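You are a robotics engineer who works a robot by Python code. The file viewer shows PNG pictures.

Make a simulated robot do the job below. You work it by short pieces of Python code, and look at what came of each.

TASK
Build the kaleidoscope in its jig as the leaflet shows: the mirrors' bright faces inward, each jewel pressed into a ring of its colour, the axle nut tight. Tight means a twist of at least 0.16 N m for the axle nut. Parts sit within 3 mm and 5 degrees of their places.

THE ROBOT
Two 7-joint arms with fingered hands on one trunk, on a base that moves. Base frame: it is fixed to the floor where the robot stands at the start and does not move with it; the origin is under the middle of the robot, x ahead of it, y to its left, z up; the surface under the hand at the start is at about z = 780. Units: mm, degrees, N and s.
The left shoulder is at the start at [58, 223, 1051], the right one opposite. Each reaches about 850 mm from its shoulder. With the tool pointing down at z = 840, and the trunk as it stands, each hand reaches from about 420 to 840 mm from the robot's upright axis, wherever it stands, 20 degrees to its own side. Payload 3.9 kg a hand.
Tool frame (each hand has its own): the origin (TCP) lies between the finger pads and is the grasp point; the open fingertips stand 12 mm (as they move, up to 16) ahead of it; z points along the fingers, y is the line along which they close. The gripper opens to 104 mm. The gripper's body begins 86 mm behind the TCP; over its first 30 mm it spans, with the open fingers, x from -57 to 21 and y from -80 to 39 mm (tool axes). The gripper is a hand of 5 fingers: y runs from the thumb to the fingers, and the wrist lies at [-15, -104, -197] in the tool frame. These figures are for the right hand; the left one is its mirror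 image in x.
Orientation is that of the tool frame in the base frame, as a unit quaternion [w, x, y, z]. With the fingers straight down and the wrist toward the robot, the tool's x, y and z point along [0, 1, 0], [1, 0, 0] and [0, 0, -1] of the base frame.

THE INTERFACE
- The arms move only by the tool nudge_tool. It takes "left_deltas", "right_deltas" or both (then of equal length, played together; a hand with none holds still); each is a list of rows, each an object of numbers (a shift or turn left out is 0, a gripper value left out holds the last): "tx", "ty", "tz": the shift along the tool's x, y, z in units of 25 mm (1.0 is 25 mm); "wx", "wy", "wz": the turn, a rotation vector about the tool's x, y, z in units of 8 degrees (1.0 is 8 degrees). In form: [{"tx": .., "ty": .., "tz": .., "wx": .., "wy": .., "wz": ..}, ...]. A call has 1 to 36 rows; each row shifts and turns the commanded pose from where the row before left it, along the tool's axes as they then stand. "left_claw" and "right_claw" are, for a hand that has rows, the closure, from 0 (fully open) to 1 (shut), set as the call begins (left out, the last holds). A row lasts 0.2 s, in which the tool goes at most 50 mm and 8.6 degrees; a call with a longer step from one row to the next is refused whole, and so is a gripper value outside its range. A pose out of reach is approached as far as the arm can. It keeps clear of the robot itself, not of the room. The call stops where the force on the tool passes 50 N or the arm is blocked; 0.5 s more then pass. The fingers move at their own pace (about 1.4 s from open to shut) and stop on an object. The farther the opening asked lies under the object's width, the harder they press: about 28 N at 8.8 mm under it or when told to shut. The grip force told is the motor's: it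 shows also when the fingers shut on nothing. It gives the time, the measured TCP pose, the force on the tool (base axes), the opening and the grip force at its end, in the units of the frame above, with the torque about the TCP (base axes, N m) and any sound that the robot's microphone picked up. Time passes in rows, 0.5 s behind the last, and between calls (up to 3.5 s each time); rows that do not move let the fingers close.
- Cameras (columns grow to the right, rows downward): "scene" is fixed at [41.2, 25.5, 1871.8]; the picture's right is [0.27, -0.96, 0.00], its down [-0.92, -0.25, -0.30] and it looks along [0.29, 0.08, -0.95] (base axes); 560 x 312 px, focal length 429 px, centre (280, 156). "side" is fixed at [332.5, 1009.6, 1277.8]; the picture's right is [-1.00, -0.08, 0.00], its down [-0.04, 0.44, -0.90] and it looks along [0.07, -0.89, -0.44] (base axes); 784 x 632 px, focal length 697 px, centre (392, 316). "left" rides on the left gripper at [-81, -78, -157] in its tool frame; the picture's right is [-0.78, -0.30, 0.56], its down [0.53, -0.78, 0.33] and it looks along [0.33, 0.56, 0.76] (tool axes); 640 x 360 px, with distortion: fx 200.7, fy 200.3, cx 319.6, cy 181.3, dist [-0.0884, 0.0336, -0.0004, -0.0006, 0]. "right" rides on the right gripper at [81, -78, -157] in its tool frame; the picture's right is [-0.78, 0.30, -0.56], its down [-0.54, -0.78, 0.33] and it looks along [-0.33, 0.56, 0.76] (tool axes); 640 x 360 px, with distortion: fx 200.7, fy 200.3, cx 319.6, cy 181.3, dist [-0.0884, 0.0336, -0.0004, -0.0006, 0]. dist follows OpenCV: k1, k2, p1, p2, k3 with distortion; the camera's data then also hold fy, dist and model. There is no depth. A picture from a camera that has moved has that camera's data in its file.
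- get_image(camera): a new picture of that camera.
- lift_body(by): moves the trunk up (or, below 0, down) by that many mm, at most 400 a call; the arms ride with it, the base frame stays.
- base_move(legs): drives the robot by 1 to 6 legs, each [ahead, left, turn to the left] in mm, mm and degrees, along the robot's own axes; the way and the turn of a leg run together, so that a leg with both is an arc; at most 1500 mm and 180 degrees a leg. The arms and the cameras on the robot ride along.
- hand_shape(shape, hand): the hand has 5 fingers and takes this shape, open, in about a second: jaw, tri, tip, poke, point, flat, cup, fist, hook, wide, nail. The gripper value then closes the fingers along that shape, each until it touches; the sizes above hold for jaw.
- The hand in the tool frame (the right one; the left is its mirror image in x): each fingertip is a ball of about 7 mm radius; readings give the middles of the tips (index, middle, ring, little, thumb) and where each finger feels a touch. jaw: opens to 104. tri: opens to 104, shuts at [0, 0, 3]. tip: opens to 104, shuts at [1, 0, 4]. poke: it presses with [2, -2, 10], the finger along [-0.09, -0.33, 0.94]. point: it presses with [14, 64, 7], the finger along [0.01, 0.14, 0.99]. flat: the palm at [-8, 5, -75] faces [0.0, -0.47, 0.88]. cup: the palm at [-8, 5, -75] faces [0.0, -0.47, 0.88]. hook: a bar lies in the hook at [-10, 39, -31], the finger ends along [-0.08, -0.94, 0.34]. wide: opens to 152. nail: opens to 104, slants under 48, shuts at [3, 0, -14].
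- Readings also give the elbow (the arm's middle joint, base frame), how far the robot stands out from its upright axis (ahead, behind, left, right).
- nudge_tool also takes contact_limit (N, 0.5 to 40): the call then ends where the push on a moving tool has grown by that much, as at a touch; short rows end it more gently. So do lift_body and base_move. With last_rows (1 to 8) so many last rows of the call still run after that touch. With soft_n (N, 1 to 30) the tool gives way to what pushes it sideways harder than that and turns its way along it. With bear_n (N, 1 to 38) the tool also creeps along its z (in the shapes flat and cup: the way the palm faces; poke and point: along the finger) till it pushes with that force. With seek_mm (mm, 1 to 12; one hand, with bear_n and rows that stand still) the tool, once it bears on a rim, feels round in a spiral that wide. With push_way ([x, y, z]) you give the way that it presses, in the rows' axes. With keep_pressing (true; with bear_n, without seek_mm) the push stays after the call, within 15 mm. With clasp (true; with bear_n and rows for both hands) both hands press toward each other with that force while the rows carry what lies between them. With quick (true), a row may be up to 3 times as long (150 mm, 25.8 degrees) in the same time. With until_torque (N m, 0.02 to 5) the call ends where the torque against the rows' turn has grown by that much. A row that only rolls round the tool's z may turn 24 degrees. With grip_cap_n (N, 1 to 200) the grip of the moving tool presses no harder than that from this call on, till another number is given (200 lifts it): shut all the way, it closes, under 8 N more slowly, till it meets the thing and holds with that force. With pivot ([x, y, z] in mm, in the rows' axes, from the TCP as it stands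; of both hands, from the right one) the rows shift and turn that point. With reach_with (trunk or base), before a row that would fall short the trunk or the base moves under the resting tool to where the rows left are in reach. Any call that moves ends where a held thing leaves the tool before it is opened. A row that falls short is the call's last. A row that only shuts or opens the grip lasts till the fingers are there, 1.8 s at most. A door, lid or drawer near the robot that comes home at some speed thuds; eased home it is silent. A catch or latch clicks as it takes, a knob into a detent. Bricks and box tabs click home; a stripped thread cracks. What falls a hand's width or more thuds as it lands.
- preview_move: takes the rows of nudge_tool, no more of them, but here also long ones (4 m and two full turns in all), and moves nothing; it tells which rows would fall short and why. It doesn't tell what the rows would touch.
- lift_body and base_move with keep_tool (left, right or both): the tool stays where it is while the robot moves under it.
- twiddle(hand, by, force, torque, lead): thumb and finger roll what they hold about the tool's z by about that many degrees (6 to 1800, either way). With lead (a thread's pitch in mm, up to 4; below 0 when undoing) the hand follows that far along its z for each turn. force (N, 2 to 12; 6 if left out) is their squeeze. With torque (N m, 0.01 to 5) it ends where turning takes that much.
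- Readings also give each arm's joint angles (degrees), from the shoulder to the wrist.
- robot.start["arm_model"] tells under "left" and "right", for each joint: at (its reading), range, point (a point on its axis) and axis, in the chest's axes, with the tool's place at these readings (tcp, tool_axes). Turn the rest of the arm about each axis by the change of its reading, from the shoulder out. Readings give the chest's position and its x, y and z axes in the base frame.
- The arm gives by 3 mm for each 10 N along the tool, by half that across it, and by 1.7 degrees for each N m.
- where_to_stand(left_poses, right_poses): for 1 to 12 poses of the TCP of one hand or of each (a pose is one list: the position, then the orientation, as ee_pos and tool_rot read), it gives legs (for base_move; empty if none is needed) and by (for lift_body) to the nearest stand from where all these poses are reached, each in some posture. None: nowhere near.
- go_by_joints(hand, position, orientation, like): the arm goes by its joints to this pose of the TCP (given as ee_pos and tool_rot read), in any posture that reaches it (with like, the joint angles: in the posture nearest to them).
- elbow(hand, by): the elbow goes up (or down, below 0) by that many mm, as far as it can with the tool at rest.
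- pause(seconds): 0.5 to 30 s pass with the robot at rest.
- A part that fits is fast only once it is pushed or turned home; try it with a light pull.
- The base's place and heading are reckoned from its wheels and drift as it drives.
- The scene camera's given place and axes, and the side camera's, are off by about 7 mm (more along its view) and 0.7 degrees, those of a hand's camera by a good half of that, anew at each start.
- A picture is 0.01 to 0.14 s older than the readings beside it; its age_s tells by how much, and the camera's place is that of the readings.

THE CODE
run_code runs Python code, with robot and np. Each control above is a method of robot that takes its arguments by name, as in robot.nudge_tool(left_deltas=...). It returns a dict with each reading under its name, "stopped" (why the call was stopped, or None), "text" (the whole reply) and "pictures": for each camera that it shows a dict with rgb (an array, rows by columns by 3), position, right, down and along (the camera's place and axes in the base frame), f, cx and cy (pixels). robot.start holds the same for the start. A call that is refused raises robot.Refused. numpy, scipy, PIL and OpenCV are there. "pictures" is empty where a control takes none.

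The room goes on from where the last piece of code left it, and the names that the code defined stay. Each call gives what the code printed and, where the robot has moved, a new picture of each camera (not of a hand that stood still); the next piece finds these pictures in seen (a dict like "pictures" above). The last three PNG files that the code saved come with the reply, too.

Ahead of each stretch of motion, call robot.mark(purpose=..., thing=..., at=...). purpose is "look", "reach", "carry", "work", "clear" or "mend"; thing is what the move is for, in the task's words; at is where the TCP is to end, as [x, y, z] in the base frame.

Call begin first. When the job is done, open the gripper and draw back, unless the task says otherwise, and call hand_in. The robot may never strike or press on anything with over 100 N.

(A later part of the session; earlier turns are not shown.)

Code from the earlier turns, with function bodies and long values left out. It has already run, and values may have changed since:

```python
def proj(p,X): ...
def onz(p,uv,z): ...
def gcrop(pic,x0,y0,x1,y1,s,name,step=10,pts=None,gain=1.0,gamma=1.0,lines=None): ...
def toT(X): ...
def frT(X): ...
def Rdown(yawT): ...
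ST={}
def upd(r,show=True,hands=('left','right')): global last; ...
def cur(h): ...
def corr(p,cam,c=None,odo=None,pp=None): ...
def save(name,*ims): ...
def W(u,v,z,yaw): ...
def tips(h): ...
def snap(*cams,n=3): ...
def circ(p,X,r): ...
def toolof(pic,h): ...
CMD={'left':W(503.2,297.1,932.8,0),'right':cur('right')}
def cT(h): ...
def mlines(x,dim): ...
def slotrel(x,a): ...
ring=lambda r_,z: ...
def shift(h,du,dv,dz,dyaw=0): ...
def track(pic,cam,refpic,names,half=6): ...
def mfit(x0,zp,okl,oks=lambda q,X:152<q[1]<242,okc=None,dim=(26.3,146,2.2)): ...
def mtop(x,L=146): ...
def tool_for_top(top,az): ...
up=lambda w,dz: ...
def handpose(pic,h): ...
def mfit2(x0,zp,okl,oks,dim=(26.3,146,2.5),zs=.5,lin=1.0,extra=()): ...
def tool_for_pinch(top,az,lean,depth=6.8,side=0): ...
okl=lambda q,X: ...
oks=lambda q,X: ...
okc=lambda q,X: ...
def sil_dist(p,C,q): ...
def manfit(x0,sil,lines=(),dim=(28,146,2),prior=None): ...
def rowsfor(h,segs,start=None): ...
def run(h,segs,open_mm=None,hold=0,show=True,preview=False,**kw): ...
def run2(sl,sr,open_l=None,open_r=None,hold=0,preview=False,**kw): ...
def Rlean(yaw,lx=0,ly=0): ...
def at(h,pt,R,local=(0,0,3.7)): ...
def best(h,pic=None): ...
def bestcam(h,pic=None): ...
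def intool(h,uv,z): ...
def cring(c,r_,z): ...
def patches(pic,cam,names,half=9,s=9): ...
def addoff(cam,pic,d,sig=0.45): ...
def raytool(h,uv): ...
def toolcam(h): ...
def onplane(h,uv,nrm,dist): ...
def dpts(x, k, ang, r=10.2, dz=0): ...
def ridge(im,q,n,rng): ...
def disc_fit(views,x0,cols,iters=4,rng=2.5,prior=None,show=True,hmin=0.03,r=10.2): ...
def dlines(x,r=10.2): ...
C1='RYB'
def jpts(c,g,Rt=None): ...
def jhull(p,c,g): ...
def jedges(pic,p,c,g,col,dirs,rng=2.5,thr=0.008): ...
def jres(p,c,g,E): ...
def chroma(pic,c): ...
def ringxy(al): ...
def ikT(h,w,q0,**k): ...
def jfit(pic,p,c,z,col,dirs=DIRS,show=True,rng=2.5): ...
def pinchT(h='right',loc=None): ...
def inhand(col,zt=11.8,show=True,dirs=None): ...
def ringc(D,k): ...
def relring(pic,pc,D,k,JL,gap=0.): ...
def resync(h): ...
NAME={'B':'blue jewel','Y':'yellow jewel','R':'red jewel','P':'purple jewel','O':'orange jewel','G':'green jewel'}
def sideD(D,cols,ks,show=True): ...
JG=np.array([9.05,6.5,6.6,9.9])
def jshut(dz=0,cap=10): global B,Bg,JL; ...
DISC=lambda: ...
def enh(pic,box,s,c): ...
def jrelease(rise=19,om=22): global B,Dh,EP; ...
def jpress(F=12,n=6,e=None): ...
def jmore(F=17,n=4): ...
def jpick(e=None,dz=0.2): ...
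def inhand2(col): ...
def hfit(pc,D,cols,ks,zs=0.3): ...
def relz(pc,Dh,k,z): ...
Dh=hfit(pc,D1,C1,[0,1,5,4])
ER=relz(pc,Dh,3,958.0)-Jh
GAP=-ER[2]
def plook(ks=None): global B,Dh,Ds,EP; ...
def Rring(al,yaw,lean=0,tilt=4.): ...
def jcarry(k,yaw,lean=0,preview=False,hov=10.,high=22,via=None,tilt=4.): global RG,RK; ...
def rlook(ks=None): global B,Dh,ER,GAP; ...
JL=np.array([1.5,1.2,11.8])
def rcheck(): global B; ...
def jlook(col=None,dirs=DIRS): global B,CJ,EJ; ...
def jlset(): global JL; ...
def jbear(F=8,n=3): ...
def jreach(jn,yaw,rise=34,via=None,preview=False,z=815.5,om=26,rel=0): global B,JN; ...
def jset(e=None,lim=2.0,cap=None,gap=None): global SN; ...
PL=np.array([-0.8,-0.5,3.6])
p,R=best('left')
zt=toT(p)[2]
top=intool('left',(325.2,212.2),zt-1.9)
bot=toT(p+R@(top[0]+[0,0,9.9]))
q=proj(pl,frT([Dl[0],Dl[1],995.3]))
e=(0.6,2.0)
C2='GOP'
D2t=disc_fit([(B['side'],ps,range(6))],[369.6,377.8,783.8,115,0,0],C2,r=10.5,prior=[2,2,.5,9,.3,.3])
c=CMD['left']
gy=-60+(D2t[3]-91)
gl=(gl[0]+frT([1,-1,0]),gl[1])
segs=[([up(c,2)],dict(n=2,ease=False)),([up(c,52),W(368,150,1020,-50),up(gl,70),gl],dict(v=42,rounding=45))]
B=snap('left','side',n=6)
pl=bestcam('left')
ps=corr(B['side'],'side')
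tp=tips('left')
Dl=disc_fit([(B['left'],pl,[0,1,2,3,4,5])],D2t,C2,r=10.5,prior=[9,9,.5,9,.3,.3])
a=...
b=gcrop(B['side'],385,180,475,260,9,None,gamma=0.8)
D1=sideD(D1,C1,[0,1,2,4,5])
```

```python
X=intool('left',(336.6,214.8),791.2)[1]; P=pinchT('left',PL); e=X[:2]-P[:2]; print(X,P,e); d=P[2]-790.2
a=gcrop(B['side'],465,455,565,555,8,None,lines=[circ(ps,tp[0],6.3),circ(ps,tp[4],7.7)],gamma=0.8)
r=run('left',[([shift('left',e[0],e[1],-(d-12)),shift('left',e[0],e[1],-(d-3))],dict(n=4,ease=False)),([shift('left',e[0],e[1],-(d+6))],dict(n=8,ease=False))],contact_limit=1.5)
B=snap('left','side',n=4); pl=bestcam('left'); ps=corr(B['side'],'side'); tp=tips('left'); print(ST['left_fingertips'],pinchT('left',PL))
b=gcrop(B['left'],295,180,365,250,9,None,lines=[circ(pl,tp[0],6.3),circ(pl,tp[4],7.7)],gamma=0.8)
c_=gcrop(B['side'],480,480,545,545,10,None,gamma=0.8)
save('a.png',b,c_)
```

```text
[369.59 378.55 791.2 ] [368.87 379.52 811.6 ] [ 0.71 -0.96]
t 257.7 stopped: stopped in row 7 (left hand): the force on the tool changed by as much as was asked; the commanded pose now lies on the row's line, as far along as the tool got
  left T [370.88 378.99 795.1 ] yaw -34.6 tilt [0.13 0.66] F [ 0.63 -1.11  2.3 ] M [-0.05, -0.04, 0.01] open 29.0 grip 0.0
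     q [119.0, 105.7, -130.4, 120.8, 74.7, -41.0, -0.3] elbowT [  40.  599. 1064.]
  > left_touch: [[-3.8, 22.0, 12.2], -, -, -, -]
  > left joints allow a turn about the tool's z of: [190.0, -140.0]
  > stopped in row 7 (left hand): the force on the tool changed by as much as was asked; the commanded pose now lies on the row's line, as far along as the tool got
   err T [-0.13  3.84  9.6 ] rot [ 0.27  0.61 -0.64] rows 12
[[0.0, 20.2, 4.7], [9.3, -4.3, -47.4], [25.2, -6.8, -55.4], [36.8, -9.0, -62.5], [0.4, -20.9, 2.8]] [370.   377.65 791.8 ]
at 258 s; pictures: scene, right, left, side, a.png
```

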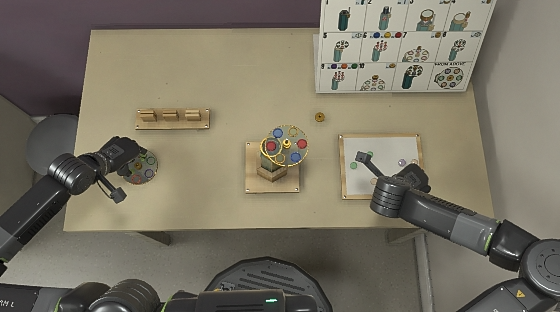

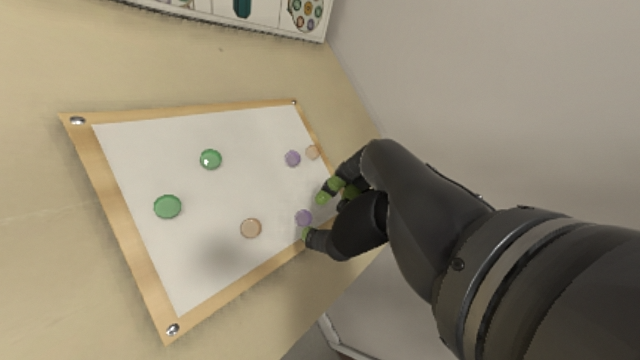

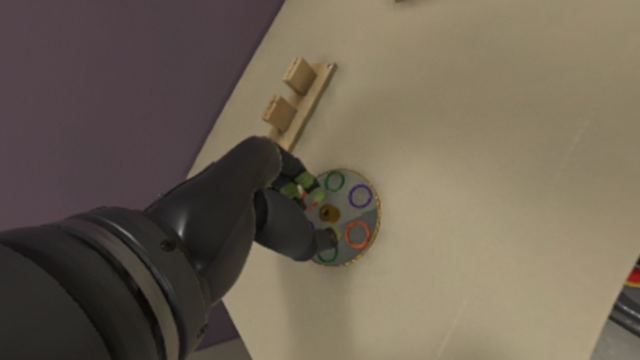

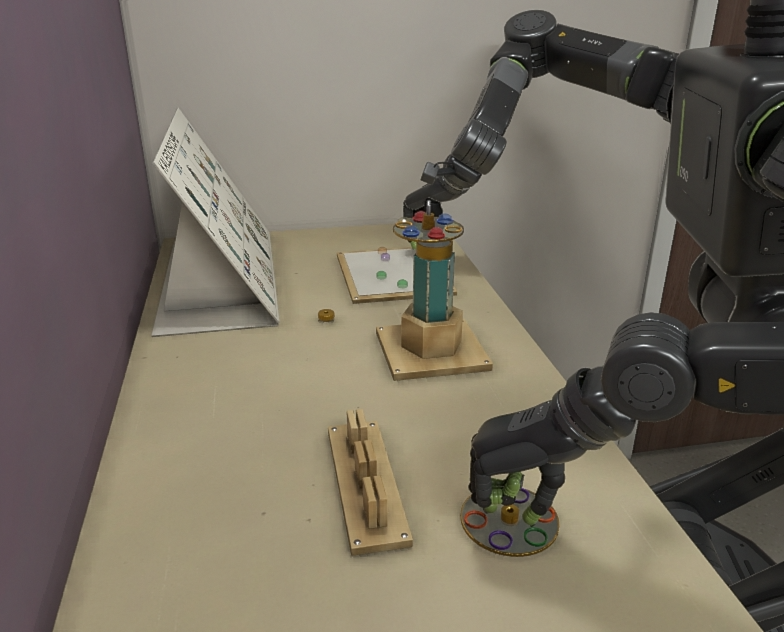

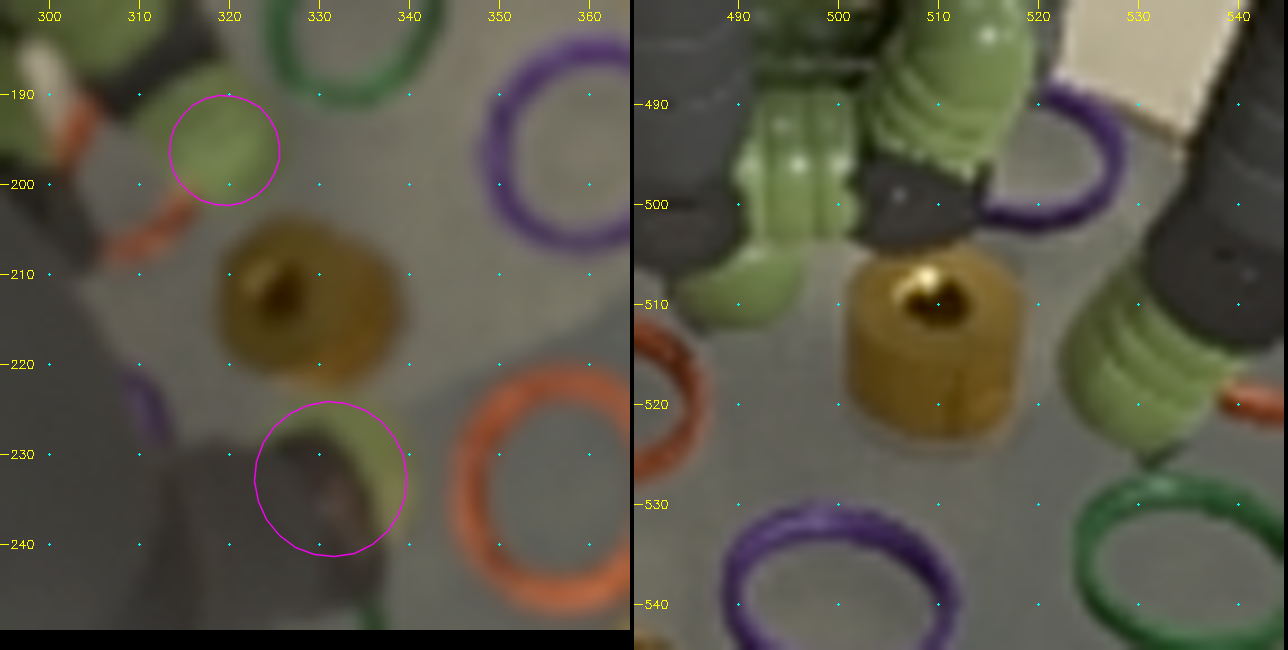

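```python
r=run('left',[([shift('left',0,0,0.3)],dict(n=1))],hold=2,open_mm=0,grip_cap_n=12); print(ST['left_fingertips'])
B=snap('left',n=4); Bg=B
gcrop(B['left'],305,190,350,235,14,'b.png',gamma=0.7,step=5)
hubL=np.array([-1.2,-0.3,2.2])
g=at('left',[363.3,-8.6,1020],Rdown(-60),local=hubL); c=CMD['left']
segs=[([up(c,8)],dict(n=1)),([up(c,45),W(369,335,920,-40),W(366,170,1040,-52),up(g,14),g],dict(v=32,w=6,rounding=60))]
if ST['left_gripper_force']>7:
    for p,R in rowsfor('left',segs)[1]: print(np.round(toT(p)),end=' ')
    run('left',segs,preview=True)
    robot.mark(purpose='carry',thing='disc 2',at=list(frT([363.3,-9.3,990])))
    run('left',segs,hold=1); print(ST['left_fingertips'])
    B=snap('left','side',n=6); pl=bestcam('left'); ps=corr(B['side'],'side'); axl=frT([[363.6,-9.3,976],[363.6,-9.3,995.3]])
    x0=[*toT(best('left')[0]+best('left')[1]@(hubL+[0,0,8.5])),91,0,0]; print(x0)
    xl=disc_fit([(B['left'],pl,[0,1,2,3])],x0,C2,r=10.5,prior=[5,5,1,9,5,5])
    xs=disc_fit([(B['side'],ps,[0,1,2,4,5])],xl,C2,r=10.5,prior=[5,.3,5,5,5,5])
    a=gcrop(B['left'],280,150,400,280,6,None,lines=[proj(pl,l) for l in dlines(xl,10.5)+[axl]],gamma=0.7)
    b=gcrop(B['side'],385,170,475,245,10,None,lines=[proj(ps,l) for l in dlines(xs,10.5)+[axl]],gamma=0.7)
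    save('a.png',a,b)
```

```text
t 259.4 stopped: None
  left T [369.39 379.6  795.4 ] yaw -34.6 tilt [-0.02  0.72] F [1.11 0.63 0.6 ] M [0.0, -0.03, -0.01] open 15.0 grip 12.1
     q [118.8, 105.7, -130.2, 121.0, 74.6, -41.2, -0.1] elbowT [  40.  599. 1064.]
  > left_mean force: [0.1, 0.38, 1.12]
  > left_touch: [[-0.5, 8.6, 4.4], -, -, -, [-0.8, -8.5, 1.6]]
  > right_mean force: [-0.37, -0.18, 0.0]
  > left joints allow a turn about the tool's z of: [190.0, -140.0]
   err T [-1.62  4.46 -0.  ] rot [ 0.43  0.58 -0.64] rows 3
[[-2.0, 11.6, 4.1], [9.5, -3.7, -52.1], [25.3, -7.0, -59.9], [36.3, -8.5, -66.5], [-0.1, -14.1, 1.5]]
[371. 375. 795.] [371. 375. 803.] [371. 375. 819.] [371. 370. 850.] [370. 356. 878.] [369. 340. 905.] [369. 320. 928.] [368. 296. 948.] [368. 271. 967.] [367. 245. 985.] [ 367.  220. 1004.] [ 366.  193. 1020.] [ 366.  165. 1031.] [ 366.  136. 1037.] [ 365.  105. 1038.] [ 365.   73. 1038.] [ 364.   42. 1037.] [ 364.   10. 1036.] [ 364.   -9. 1032.] [ 364.   -9. 1022.] 19 every row is in reach
t 264.4 stopped: None
  left T [ 365.7    -9.06 1017.8 ] yaw -59.9 tilt [0.17 0.48] F [ 0.41 -0.01 -1.  ] M [0.03, 0.01, -0.02] open 14.4 grip 12.0
     q [124.2, 38.4, -100.9, 114.0, 92.1, -56.4, 35.0] elbowT [ 297.  393. 1222.]
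  > left_touch: [[0.0, 8.2, 4.6], -, -, -, [-1.8, -8.9, 3.2]]
  > left joints allow a turn about the tool's z of: [180.0, -170.0]
   err T [ 2.01  0.1  -3.7 ] rot [ 0.33  0.39 -0.09] rows 20
[[-2.0, 11.6, 4.1], [9.1, -3.0, -58.2], [24.9, -4.3, -65.8], [37.2, -4.8, -70.6], [-2.0, -13.8, 3.1]]
[np.float64(363.97865128764437), np.float64(-8.353981010634739), np.float64(1007.0519425869985), 91, 0, 0]
disc [ 365.05   -8.38 1003.9    94.62   -0.64    0.86] [(1, 24), (2, 24), (3, 14)] rms 0.21634448303578055
disc [ 365.04   -8.4  1006.31   95.07   -0.19    1.24] [(0, 7), (1, 16), (2, 9), (4, 17), (5, 16)] rms 0.22225997570143696
at 264 s; pictures: scene, left, side, b.png, a.png
```

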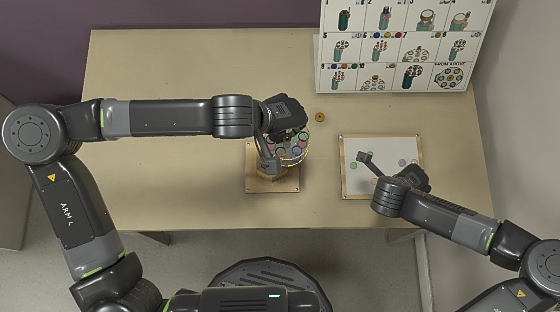

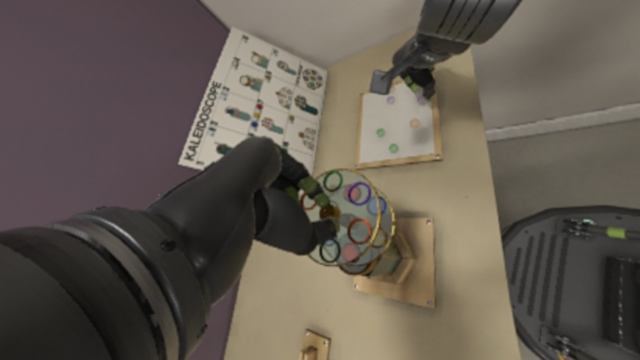

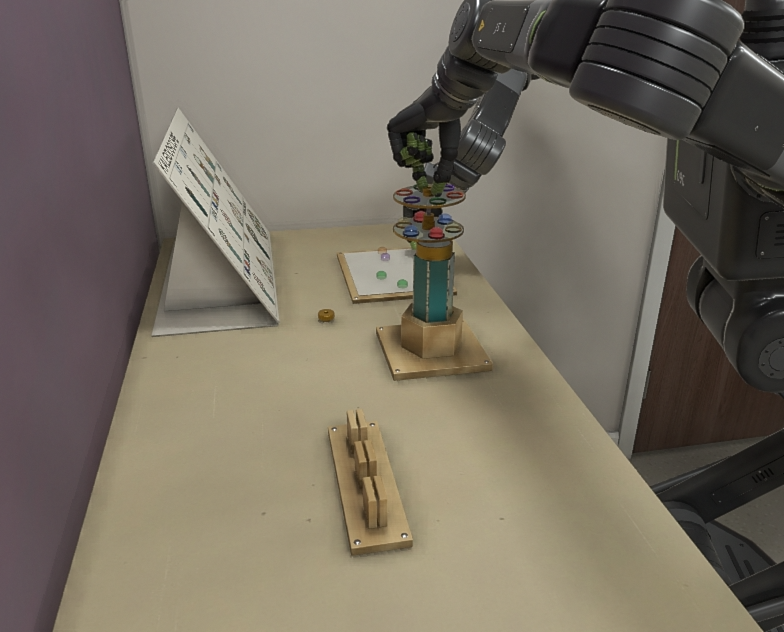

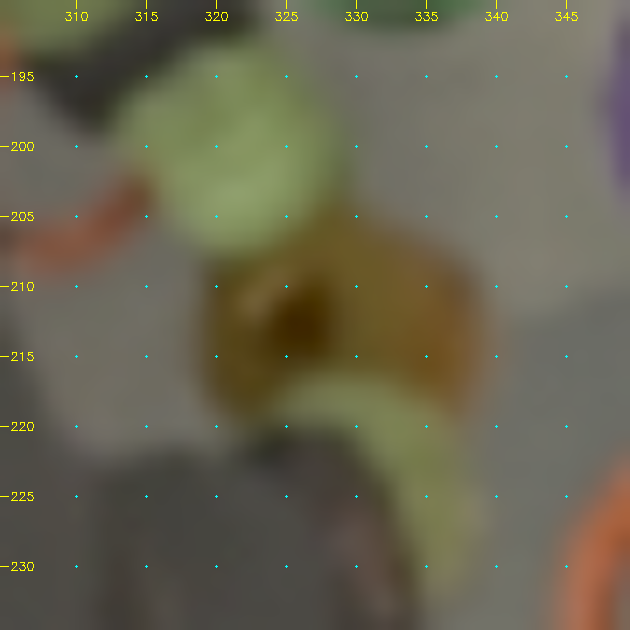

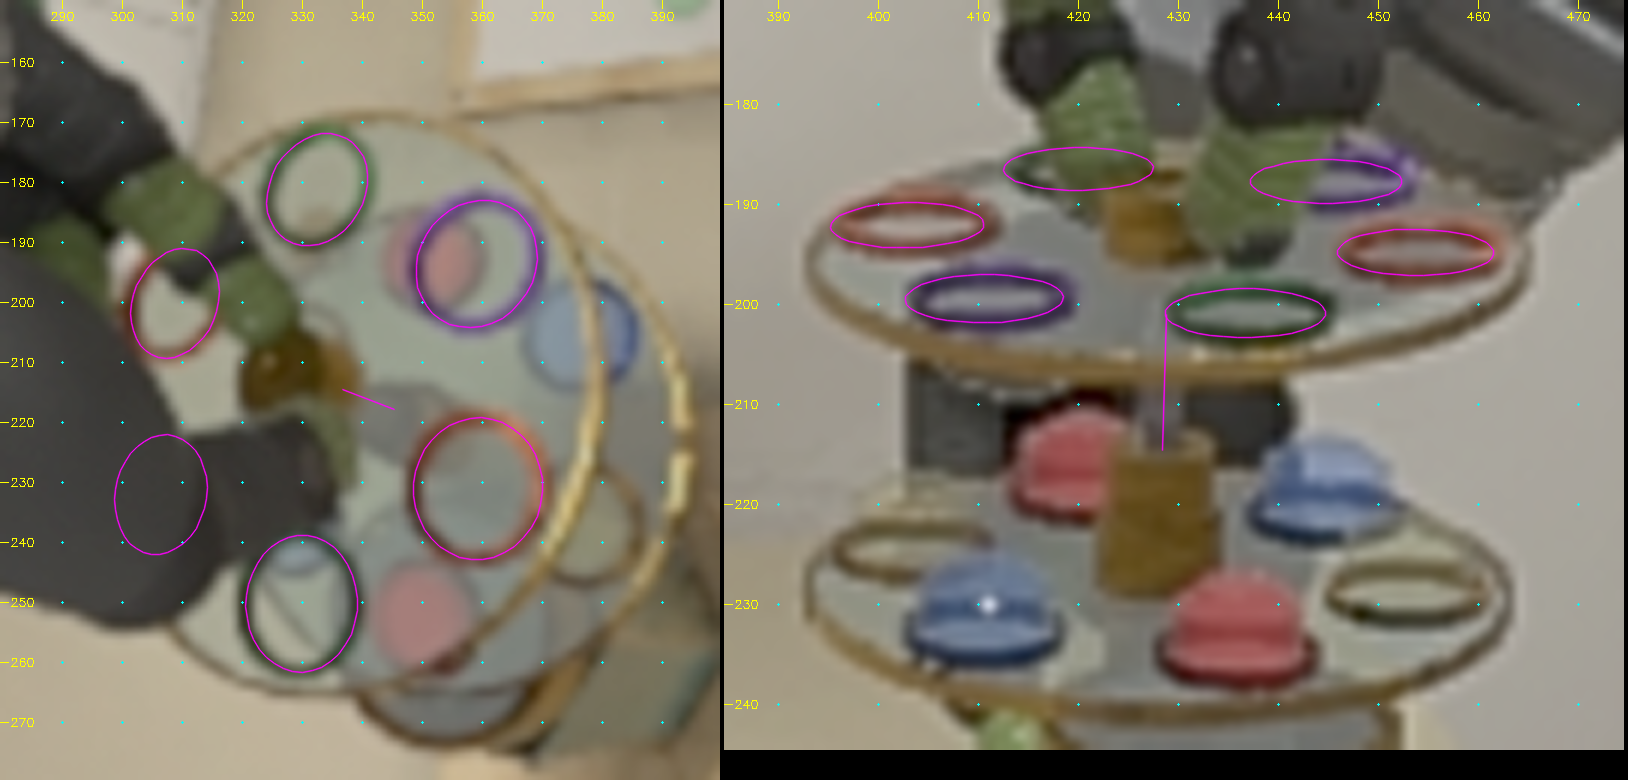

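```python
ra=jfit(B['left'],pl,intool('left',(351.8,193.6),961.5)[1][:2],956.6,'R'); rb=jfit(B['left'],pl,intool('left',(350,251.8),961.5)[1][:2],956.6,'R')
print((ra+rb)/2,np.degrees(np.arctan2(*(rb-ra)[::-1])),np.linalg.norm(rb-ra))
print(toT(onz(pl,proj(pl,frT(xl[:3]))[0],1006.3)[0]), intool('left',(326,212.3),1015.3)[1])
```

```text
jewel [367.34 -43.43] 20 rms 0.31 bias -0.07
jewel [361.71  28.68] 18 rms 0.45 bias 0.06
[364.53  -7.38] 94.46069183624877 72.32978094858447
[ 363.52   -7.94 1006.3 ] [ 363.53   -7.54 1015.3 ]
at 264 s; pictures: none, as the robot has not moved
```

```python
e=(0.5,0.4); dy=-3.5
r=run('left',[([shift('left',*e,-5.5,dy)],dict(n=2,ease=False)),([shift('left',*e,-12.5,dy)],dict(n=5,ease=False)),([shift('left',*e,-23,dy)],dict(n=3,ease=False)),([shift('left',*e,-33,dy)],dict(n=8,ease=False))],contact_limit=2)
B=snap('left','side',n=6); pl=bestcam('left'); ps=corr(B['side'],'side'); print(ST['left_fingertips'])
zz=toT(cur('left')[0])[2]-11.3
xs=disc_fit([(B['side'],ps,[0,1,2,4,5])],[363.5,-9.3,zz,91,0,0],C2,r=10.5,prior=[5,.3,5,5,5,5])
a=gcrop(B['left'],280,150,400,280,6,None,gamma=0.7)
b=gcrop(B['side'],385,180,475,255,10,None,gamma=0.7)
save('a.png',a,b)
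```

```text
t 267.7 stopped: stopped in row 14 (left hand): the force on the tool changed by as much as was asked; the commanded pose now lies on the row's line, as far along as the tool got
  left T [364.04  -8.71 991.9 ] yaw -63.0 tilt [-0.07  0.68] F [ 0.15 -0.97  0.9 ] M [0.0, 0.0, 0.0] open 15.0 grip 11.8
     q [120.8, 39.2, -101.5, 114.8, 90.2, -54.1, 32.2] elbowT [ 303.  392. 1205.]
  > left_touch: [[-1.6, 9.2, 4.2], -, -, -, [-2.6, -7.7, 2.6]]
  > left joints allow a turn about the tool's z of: [180.0, -180.0]
  > stopped in row 14 (left hand): the force on the tool changed by as much as was asked; the commanded pose now lies on the row's line, as far along as the tool got
   err T [-0.15  0.05  3.4 ] rot [ 0.64  0.25 -0.5 ] rows 18
[[-1.8, 12.6, 4.3], [9.1, -3.0, -58.2], [24.9, -4.3, -65.8], [37.2, -4.8, -70.6], [-1.5, -13.1, 2.6]]
disc [362.6   -9.32 981.26  88.6    1.89   1.5 ] [(0, 8), (1, 17), (2, 4), (4, 17), (5, 14)] rms 0.32166778615275476
at 268 s; pictures: scene, left, side, a.png
```

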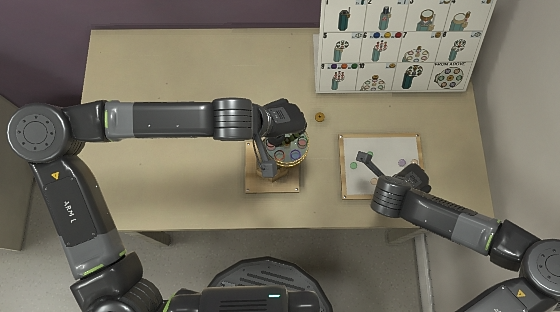

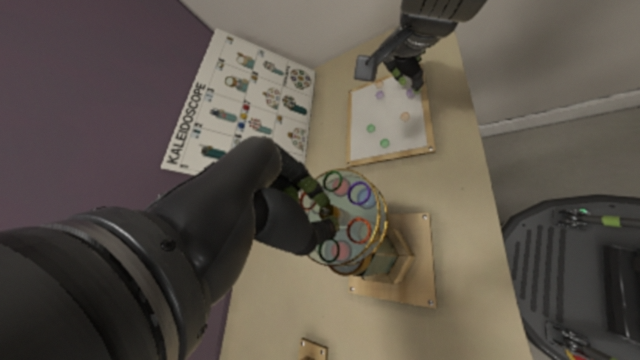

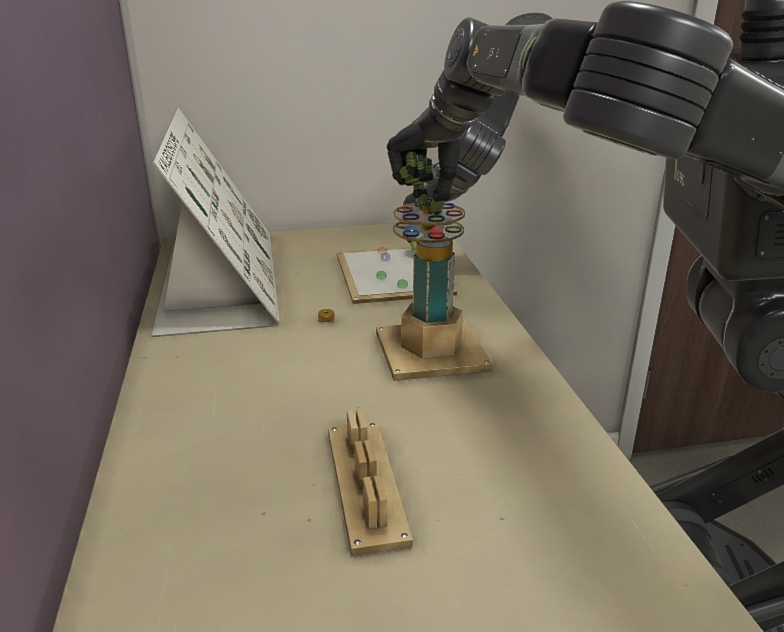

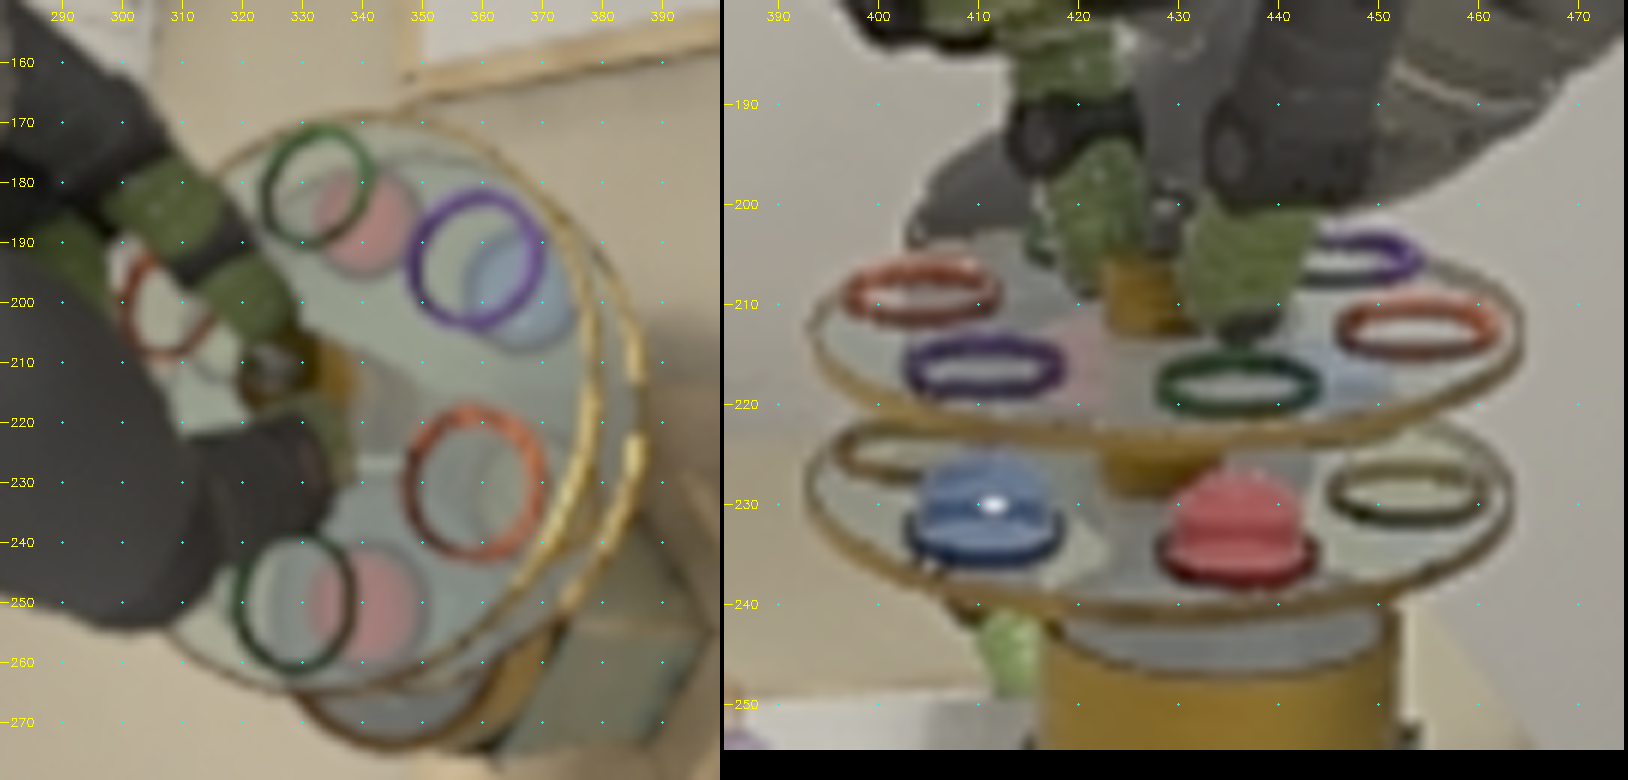

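```python
c=CMD['left']; gl=W(385,335,905,-42)
segs=[([up(c,1)],dict(n=2,ease=False)),([up(c,44),W(366,160,1030,-55),gl],dict(v=42,rounding=45))]
robot.mark(purpose='clear',thing='disc 2',at=list(gl[0]))
run('left',segs,open_mm=25,hold=1)
upd(last,show=False)
JN='P2'; jlook()
ps=corr(B['side'],'side'); B.update(snap('side',n=10))
D2=disc_fit([(B['side'],ps,range(6))],[363.3,-9.3,980.3,90,0,0],C2,r=10.5,prior=[1,.3,5,5,5,5])
gcrop(B['side'],385,185,475,255,12,'b.png',gamma=0.8,lines=[proj(ps,l) for l in dlines(D2,10.5)]);
print(cT('right'),toT(cur('right')[0]))
```

```text
t 272.1 stopped: None
  left T [385.6  337.67 907.3 ] yaw -41.9 tilt [0.17 0.65] F [0.15 0.17 0.2 ] M [0.01, -0.04, -0.03] open 24.8 grip 0.1
     q [114.1, 99.6, -102.8, 124.1, 90.6, -58.7, -1.7] elbowT [  72.  595. 1080.]
  > left joints allow a turn about the tool's z of: [180.0, -150.0]
   err T [0.6  2.67 2.3 ] rot [ 0.31  0.59 -0.15] rows 15
jewel [ 303.41 -293.25] 24 rms 0.38 bias 0.34
pinch [ 302.21 -292.04  815.65] corr [ 1.83 -1.25] chest [-95.3, 45.3, 1096.9]
disc [363.54  -9.35 981.18  89.33   0.32   0.88] [(0, 16), (1, 16), (2, 16), (3, 9), (4, 16), (5, 17)] rms 0.3099546635830477
[ 301.9  -293.17  819.6 ] [ 302.23 -293.12  818.9 ]
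at 272 s; pictures: scene, left, side, a.png, b.png
```

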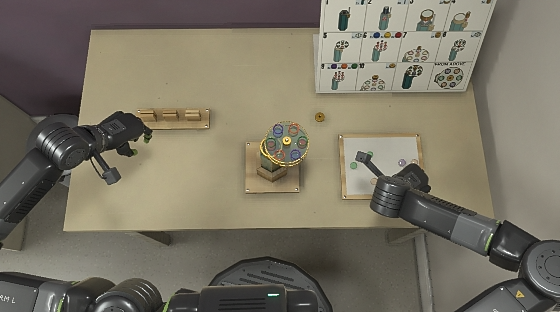

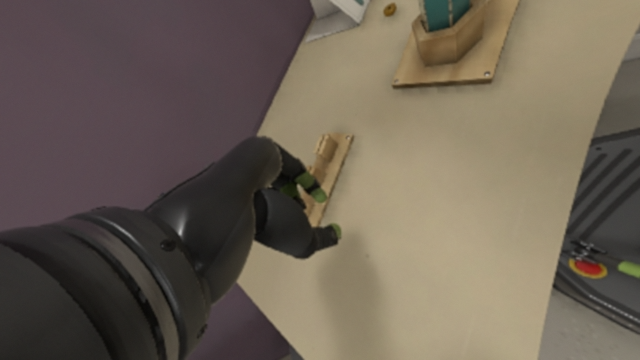

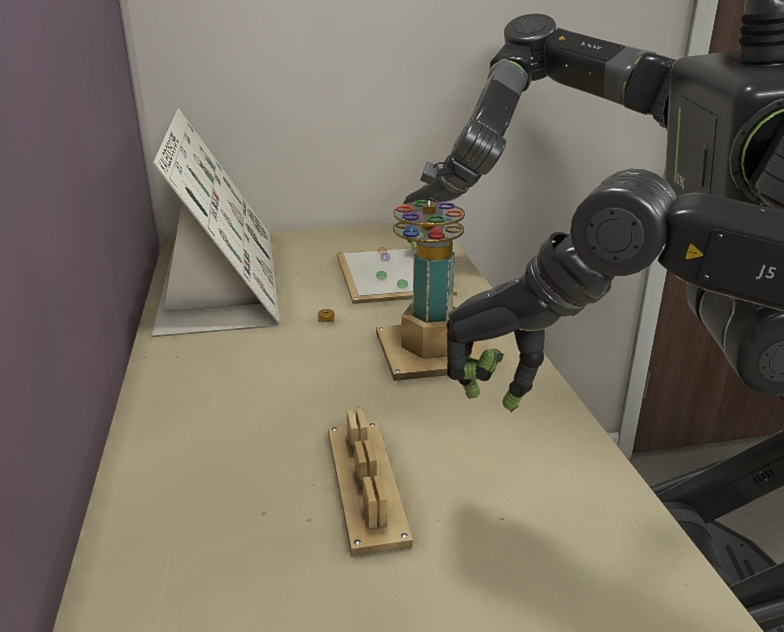

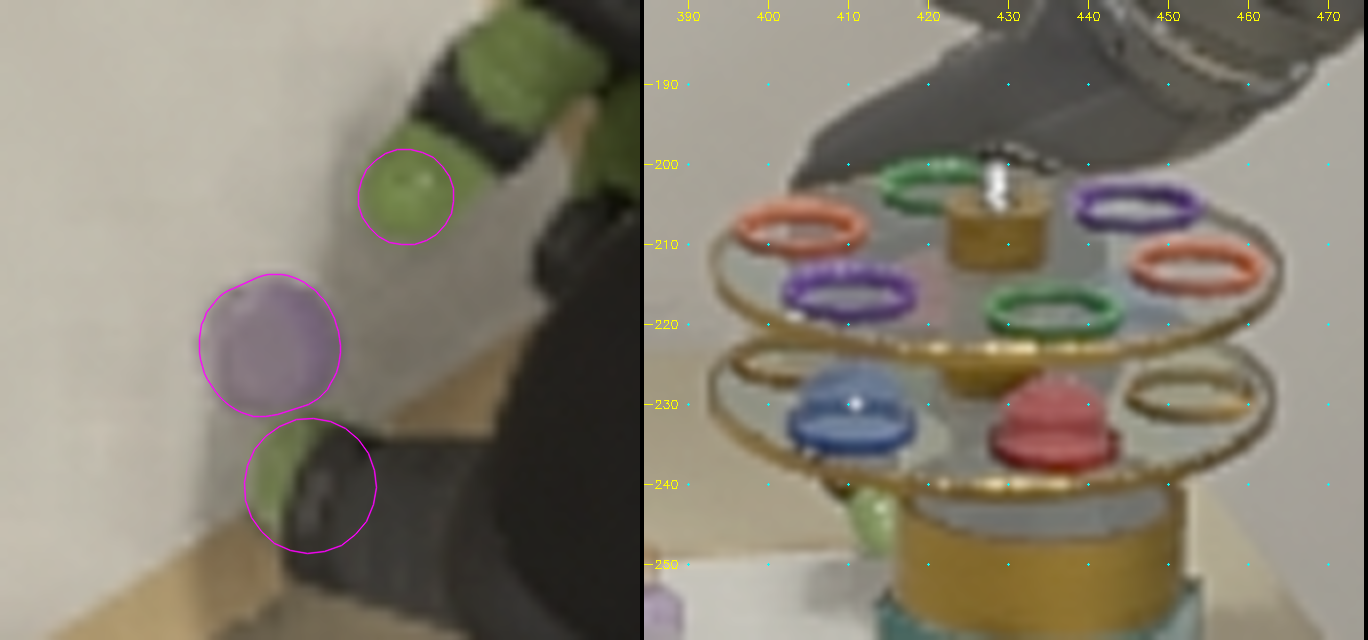

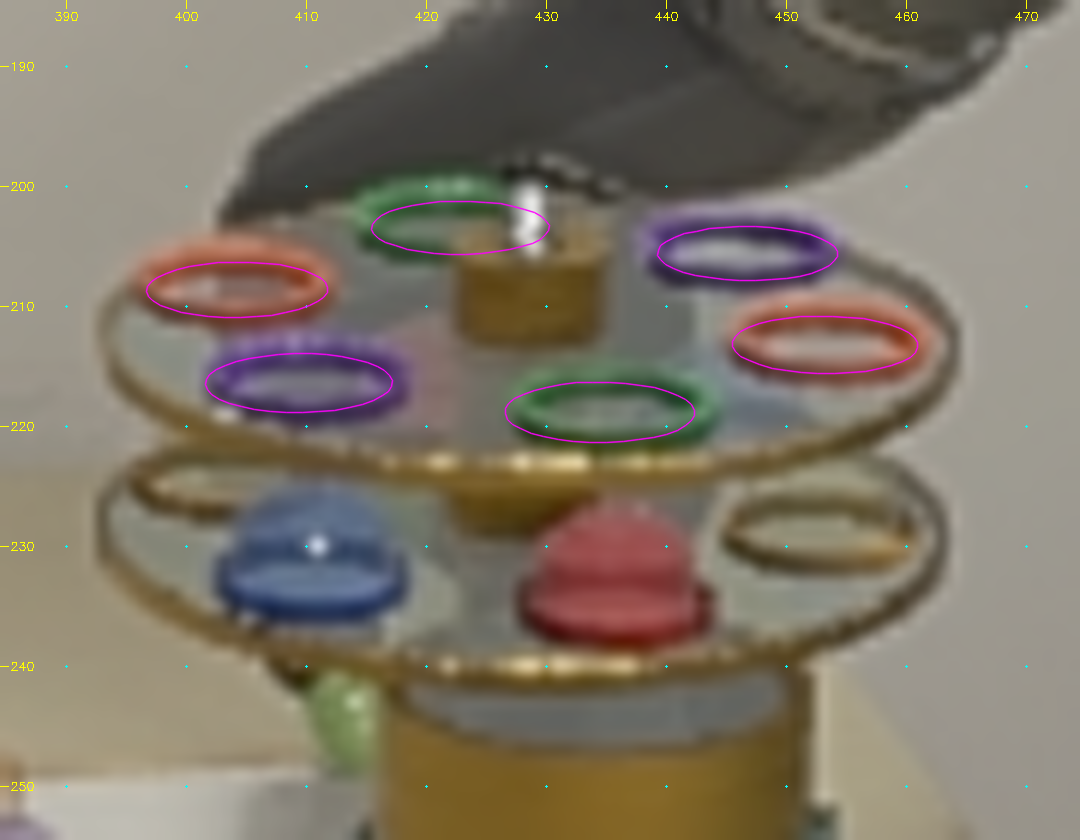

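```python
D2=np.r_[363.3,-9.3,981.3,91.5,0,0]; DISC=lambda:(D2,C2); FULL=set()
def jpick(e=None,dz=0.,cap=8.5):
    e=EJ if e is None else e; z=pinchT()[2]; d=z-798.7
    robot.mark(purpose='reach',thing=NAME[JN[0]],at=list(frT([*CJ,802])))
    r=run('right',[([shift('right',e[0],e[1],-(d-9)),shift('right',e[0],e[1],-(d-3.5))],dict(n=3,ease=False)),([shift('right',e[0],e[1],-(d+5))],dict(n=7,ease=False))],contact_limit=1.5)
    if r['stopped'] is None: print('NO TOUCH'); return False
    z=toT(cur('right')[0])[2]
    if z>805.5: print('HIGH TOUCH'); return False
    jshut(dz,cap); return ST['right_gripper_force']>5 and 11<ST['right_opening']<18
ok=jpick(); print(ok); jlset()
jcarry(2,-45,high=20,hov=12,preview=True)
```

```text
t 274.2 stopped: stopped in row 8 (right hand): the force on the tool changed by as much as was asked; the commanded pose now lies on the row's line, as far along as the tool got
  right T [ 302.42 -296.18  802.1 ] yaw -54.5 tilt [-0.62 -0.46] F [0.12 0.8  0.3 ] M [0.05, -0.03, -0.03] open 26.9 grip 0.1
     q [109.6, 45.2, -125.0, 119.9, -128.9, 81.5, -57.3] elbowT [  68. -434. 1138.]
  > right_touch: [-, -, -, -, [4.2, -24.2, 12.0]]
  > right joints allow a turn about the tool's z of: [270.0, -70.0]
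  > stopped in row 8 (right hand): the force on the tool changed by as much as was asked; the commanded pose now lies on the row's line, as far along as the tool got
   err T [-1.32 -1.76  4.45] rot [-0.02 -0.77 -0.47] rows 10
t 276.3 stopped: None
  right T [ 302.21 -294.67  802.3 ] yaw -54.6 tilt [-0.62 -0.46] F [-0.43 -0.81  0.3 ] M [0.03, -0.02, 0.0] open 14.6 grip 8.0
     q [109.6, 45.2, -125.0, 119.8, -128.9, 81.4, -57.4] elbowT [  68. -434. 1138.]
  > left_mean force: [0.18, -0.02, -0.01]
  > right_mean force: [-0.29, 0.06, 0.14]
  > right_touch: [[2.0, 10.3, 4.8], -, -, -, [0.7, -6.7, 3.5]]
  > right joints allow a turn about the tool's z of: [270.0, -70.0]
   err T [-1.52 -0.25  0.2 ] rot [-0.02 -0.77 -0.37] rows 3
[[1.2, 15.8, 3.8], [-8.0, -3.2, -57.7], [-25.1, -5.9, -64.7], [-35.9, -6.0, -70.7], [0.0, -13.3, 3.1]]
jewel [ 305.58 -296.45] 19 rms 0.38 bias 0.31
JL [ 1.29  2.8  12.27]
True
jewel [ 305.87 -296.98] 11 rms 0.23 bias 0.01
jewel [ 305.58 -296.45] 19 rms 0.38 bias 0.31
[ 1.22  3.41 12.27] [ 1.29  2.8  12.27]
JL [ 1.65  3.39 12.27] touch mid [1.35 1.8  4.15]
[ 316. -202.  950.] -51; [ 319. -177.  970.] -50; [ 322. -152.  990.] -49; [ 326. -128. 1010.] -48; [ 328. -102. 1025.] -47; [ 329.  -72. 1029.] -46; [ 329.  -41. 1026.] -45; [ 329.  -27. 1015.] -45; [ 329.  -27. 1004.] -45; 15 every row is in reach
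at 276 s; pictures: scene, right, side, a.png
```

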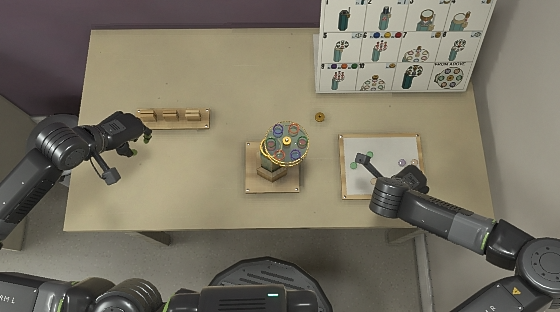

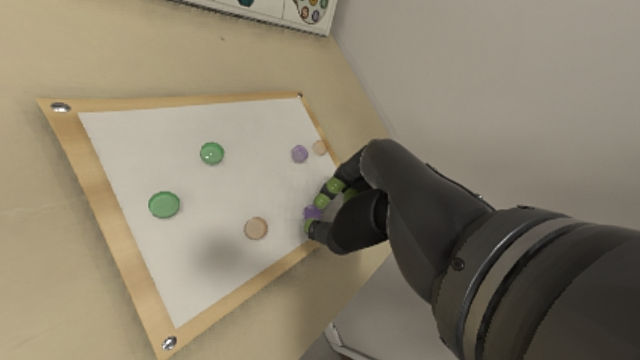

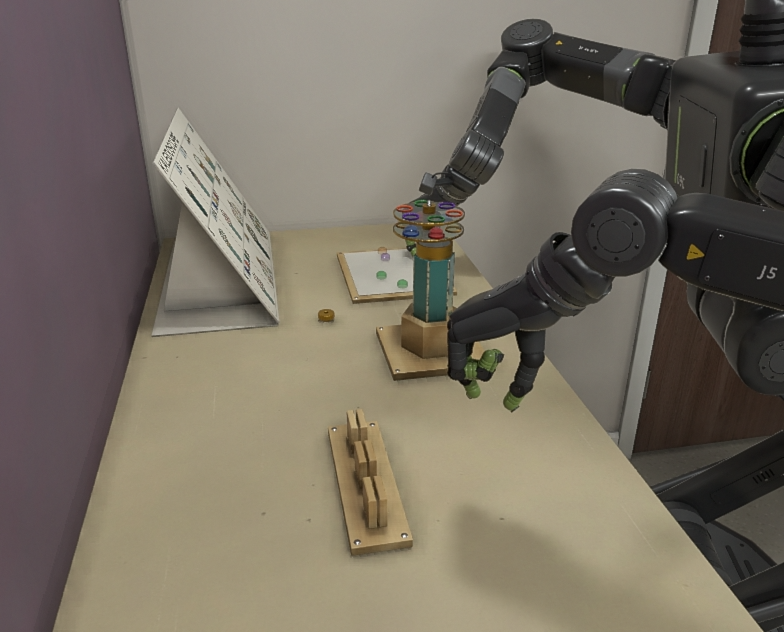

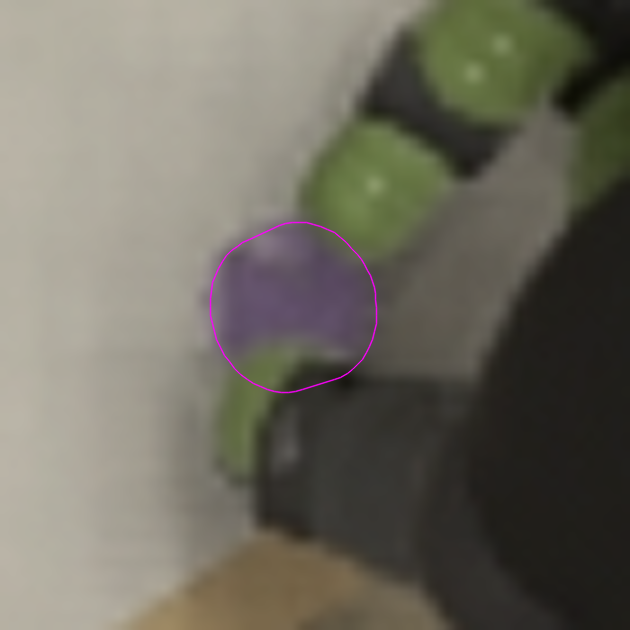

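```python
def rlook(ks=None):
    global B,ER,Dh,GAP
    D,cols=DISC(); B=snap('right','side',n=4); pc=corr(B['right'],'right'); ps=corr(B['side'],'side')
    ks=list(range(6)) if ks is None else ks
    Dh=hfit(pc,D,cols,[k for k in ks if k!=RK])
    p,R=toolof(B['right'],'right'); Jh=toT(p+R@JL); zb=toT(best('right')[0]+R@JL)[2]
    ER=relz(pc,Dh,RK,D[2]+Jh[2]-zb)-Jh; GAP=-ER[2]; print('ring-jewel',ER,'free fit',ringc(Dh,RK)-Jh)
    q=proj(pc,frT(Dh[:3]))[0]
    a=gcrop(B['right'],q[0]-60,q[1]-55,q[0]+60,q[1]+55,7,None,lines=[proj(pc,l) for l in dlines(Dh,10.6)]+[jhull(pc,Jh,JG)],gamma=0.8,step=0)
    rc=ringc(np.r_[D[:4],0,0],RK)
    b=gcrop(B['side'],388,165,470,235,9,None,gamma=0.8,lines=[jhull(ps,rc-ER,JG),proj(ps,dlines(np.r_[D[:4],0,0],10.5)[RK])])
    save('a.png',a,b)
jcarry(2,-45,high=20,hov=12)
```

```text
t 279.6 stopped: None
  right T [ 327.27  -26.87 1002.2 ] yaw -44.7 tilt [2.97 1.74] F [ 0.13  0.48 -0.4 ] M [0.03, -0.02, 0.01] open 14.5 grip 3.4
     q [126.3, 8.3, -100.2, 109.9, -95.2, 96.2, -51.8] elbowT [ 164. -258. 1264.]
  > right_touch: [[1.6, 10.4, 4.4], -, -, -, [1.0, -7.4, 3.6]]
  > right joints allow a turn about the tool's z of: [280.0, -100.0]
   err T [-1.27  0.51 -2.17] rot [ 0.07 -0.55 -0.38] rows 15
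[[-0.8, 14.7, 4.2], [-8.8, -2.8, -55.0], [-25.1, -4.9, -62.6], [-36.2, -5.9, -67.2], [0.0, -13.3, 3.1]] [-96.6, 45.8, 1105.6]
disc [365.57  -9.07 980.83  92.04  -0.23  -0.63] [(0, 24), (1, 24), (3, 24), (4, 24), (5, 24)] rms 0.19353422124910166
ring-jewel [ 3.15  0.23 -9.45] free fit [ 3.16  0.17 -9.56]
at 280 s; pictures: scene, right, side, a.png
```

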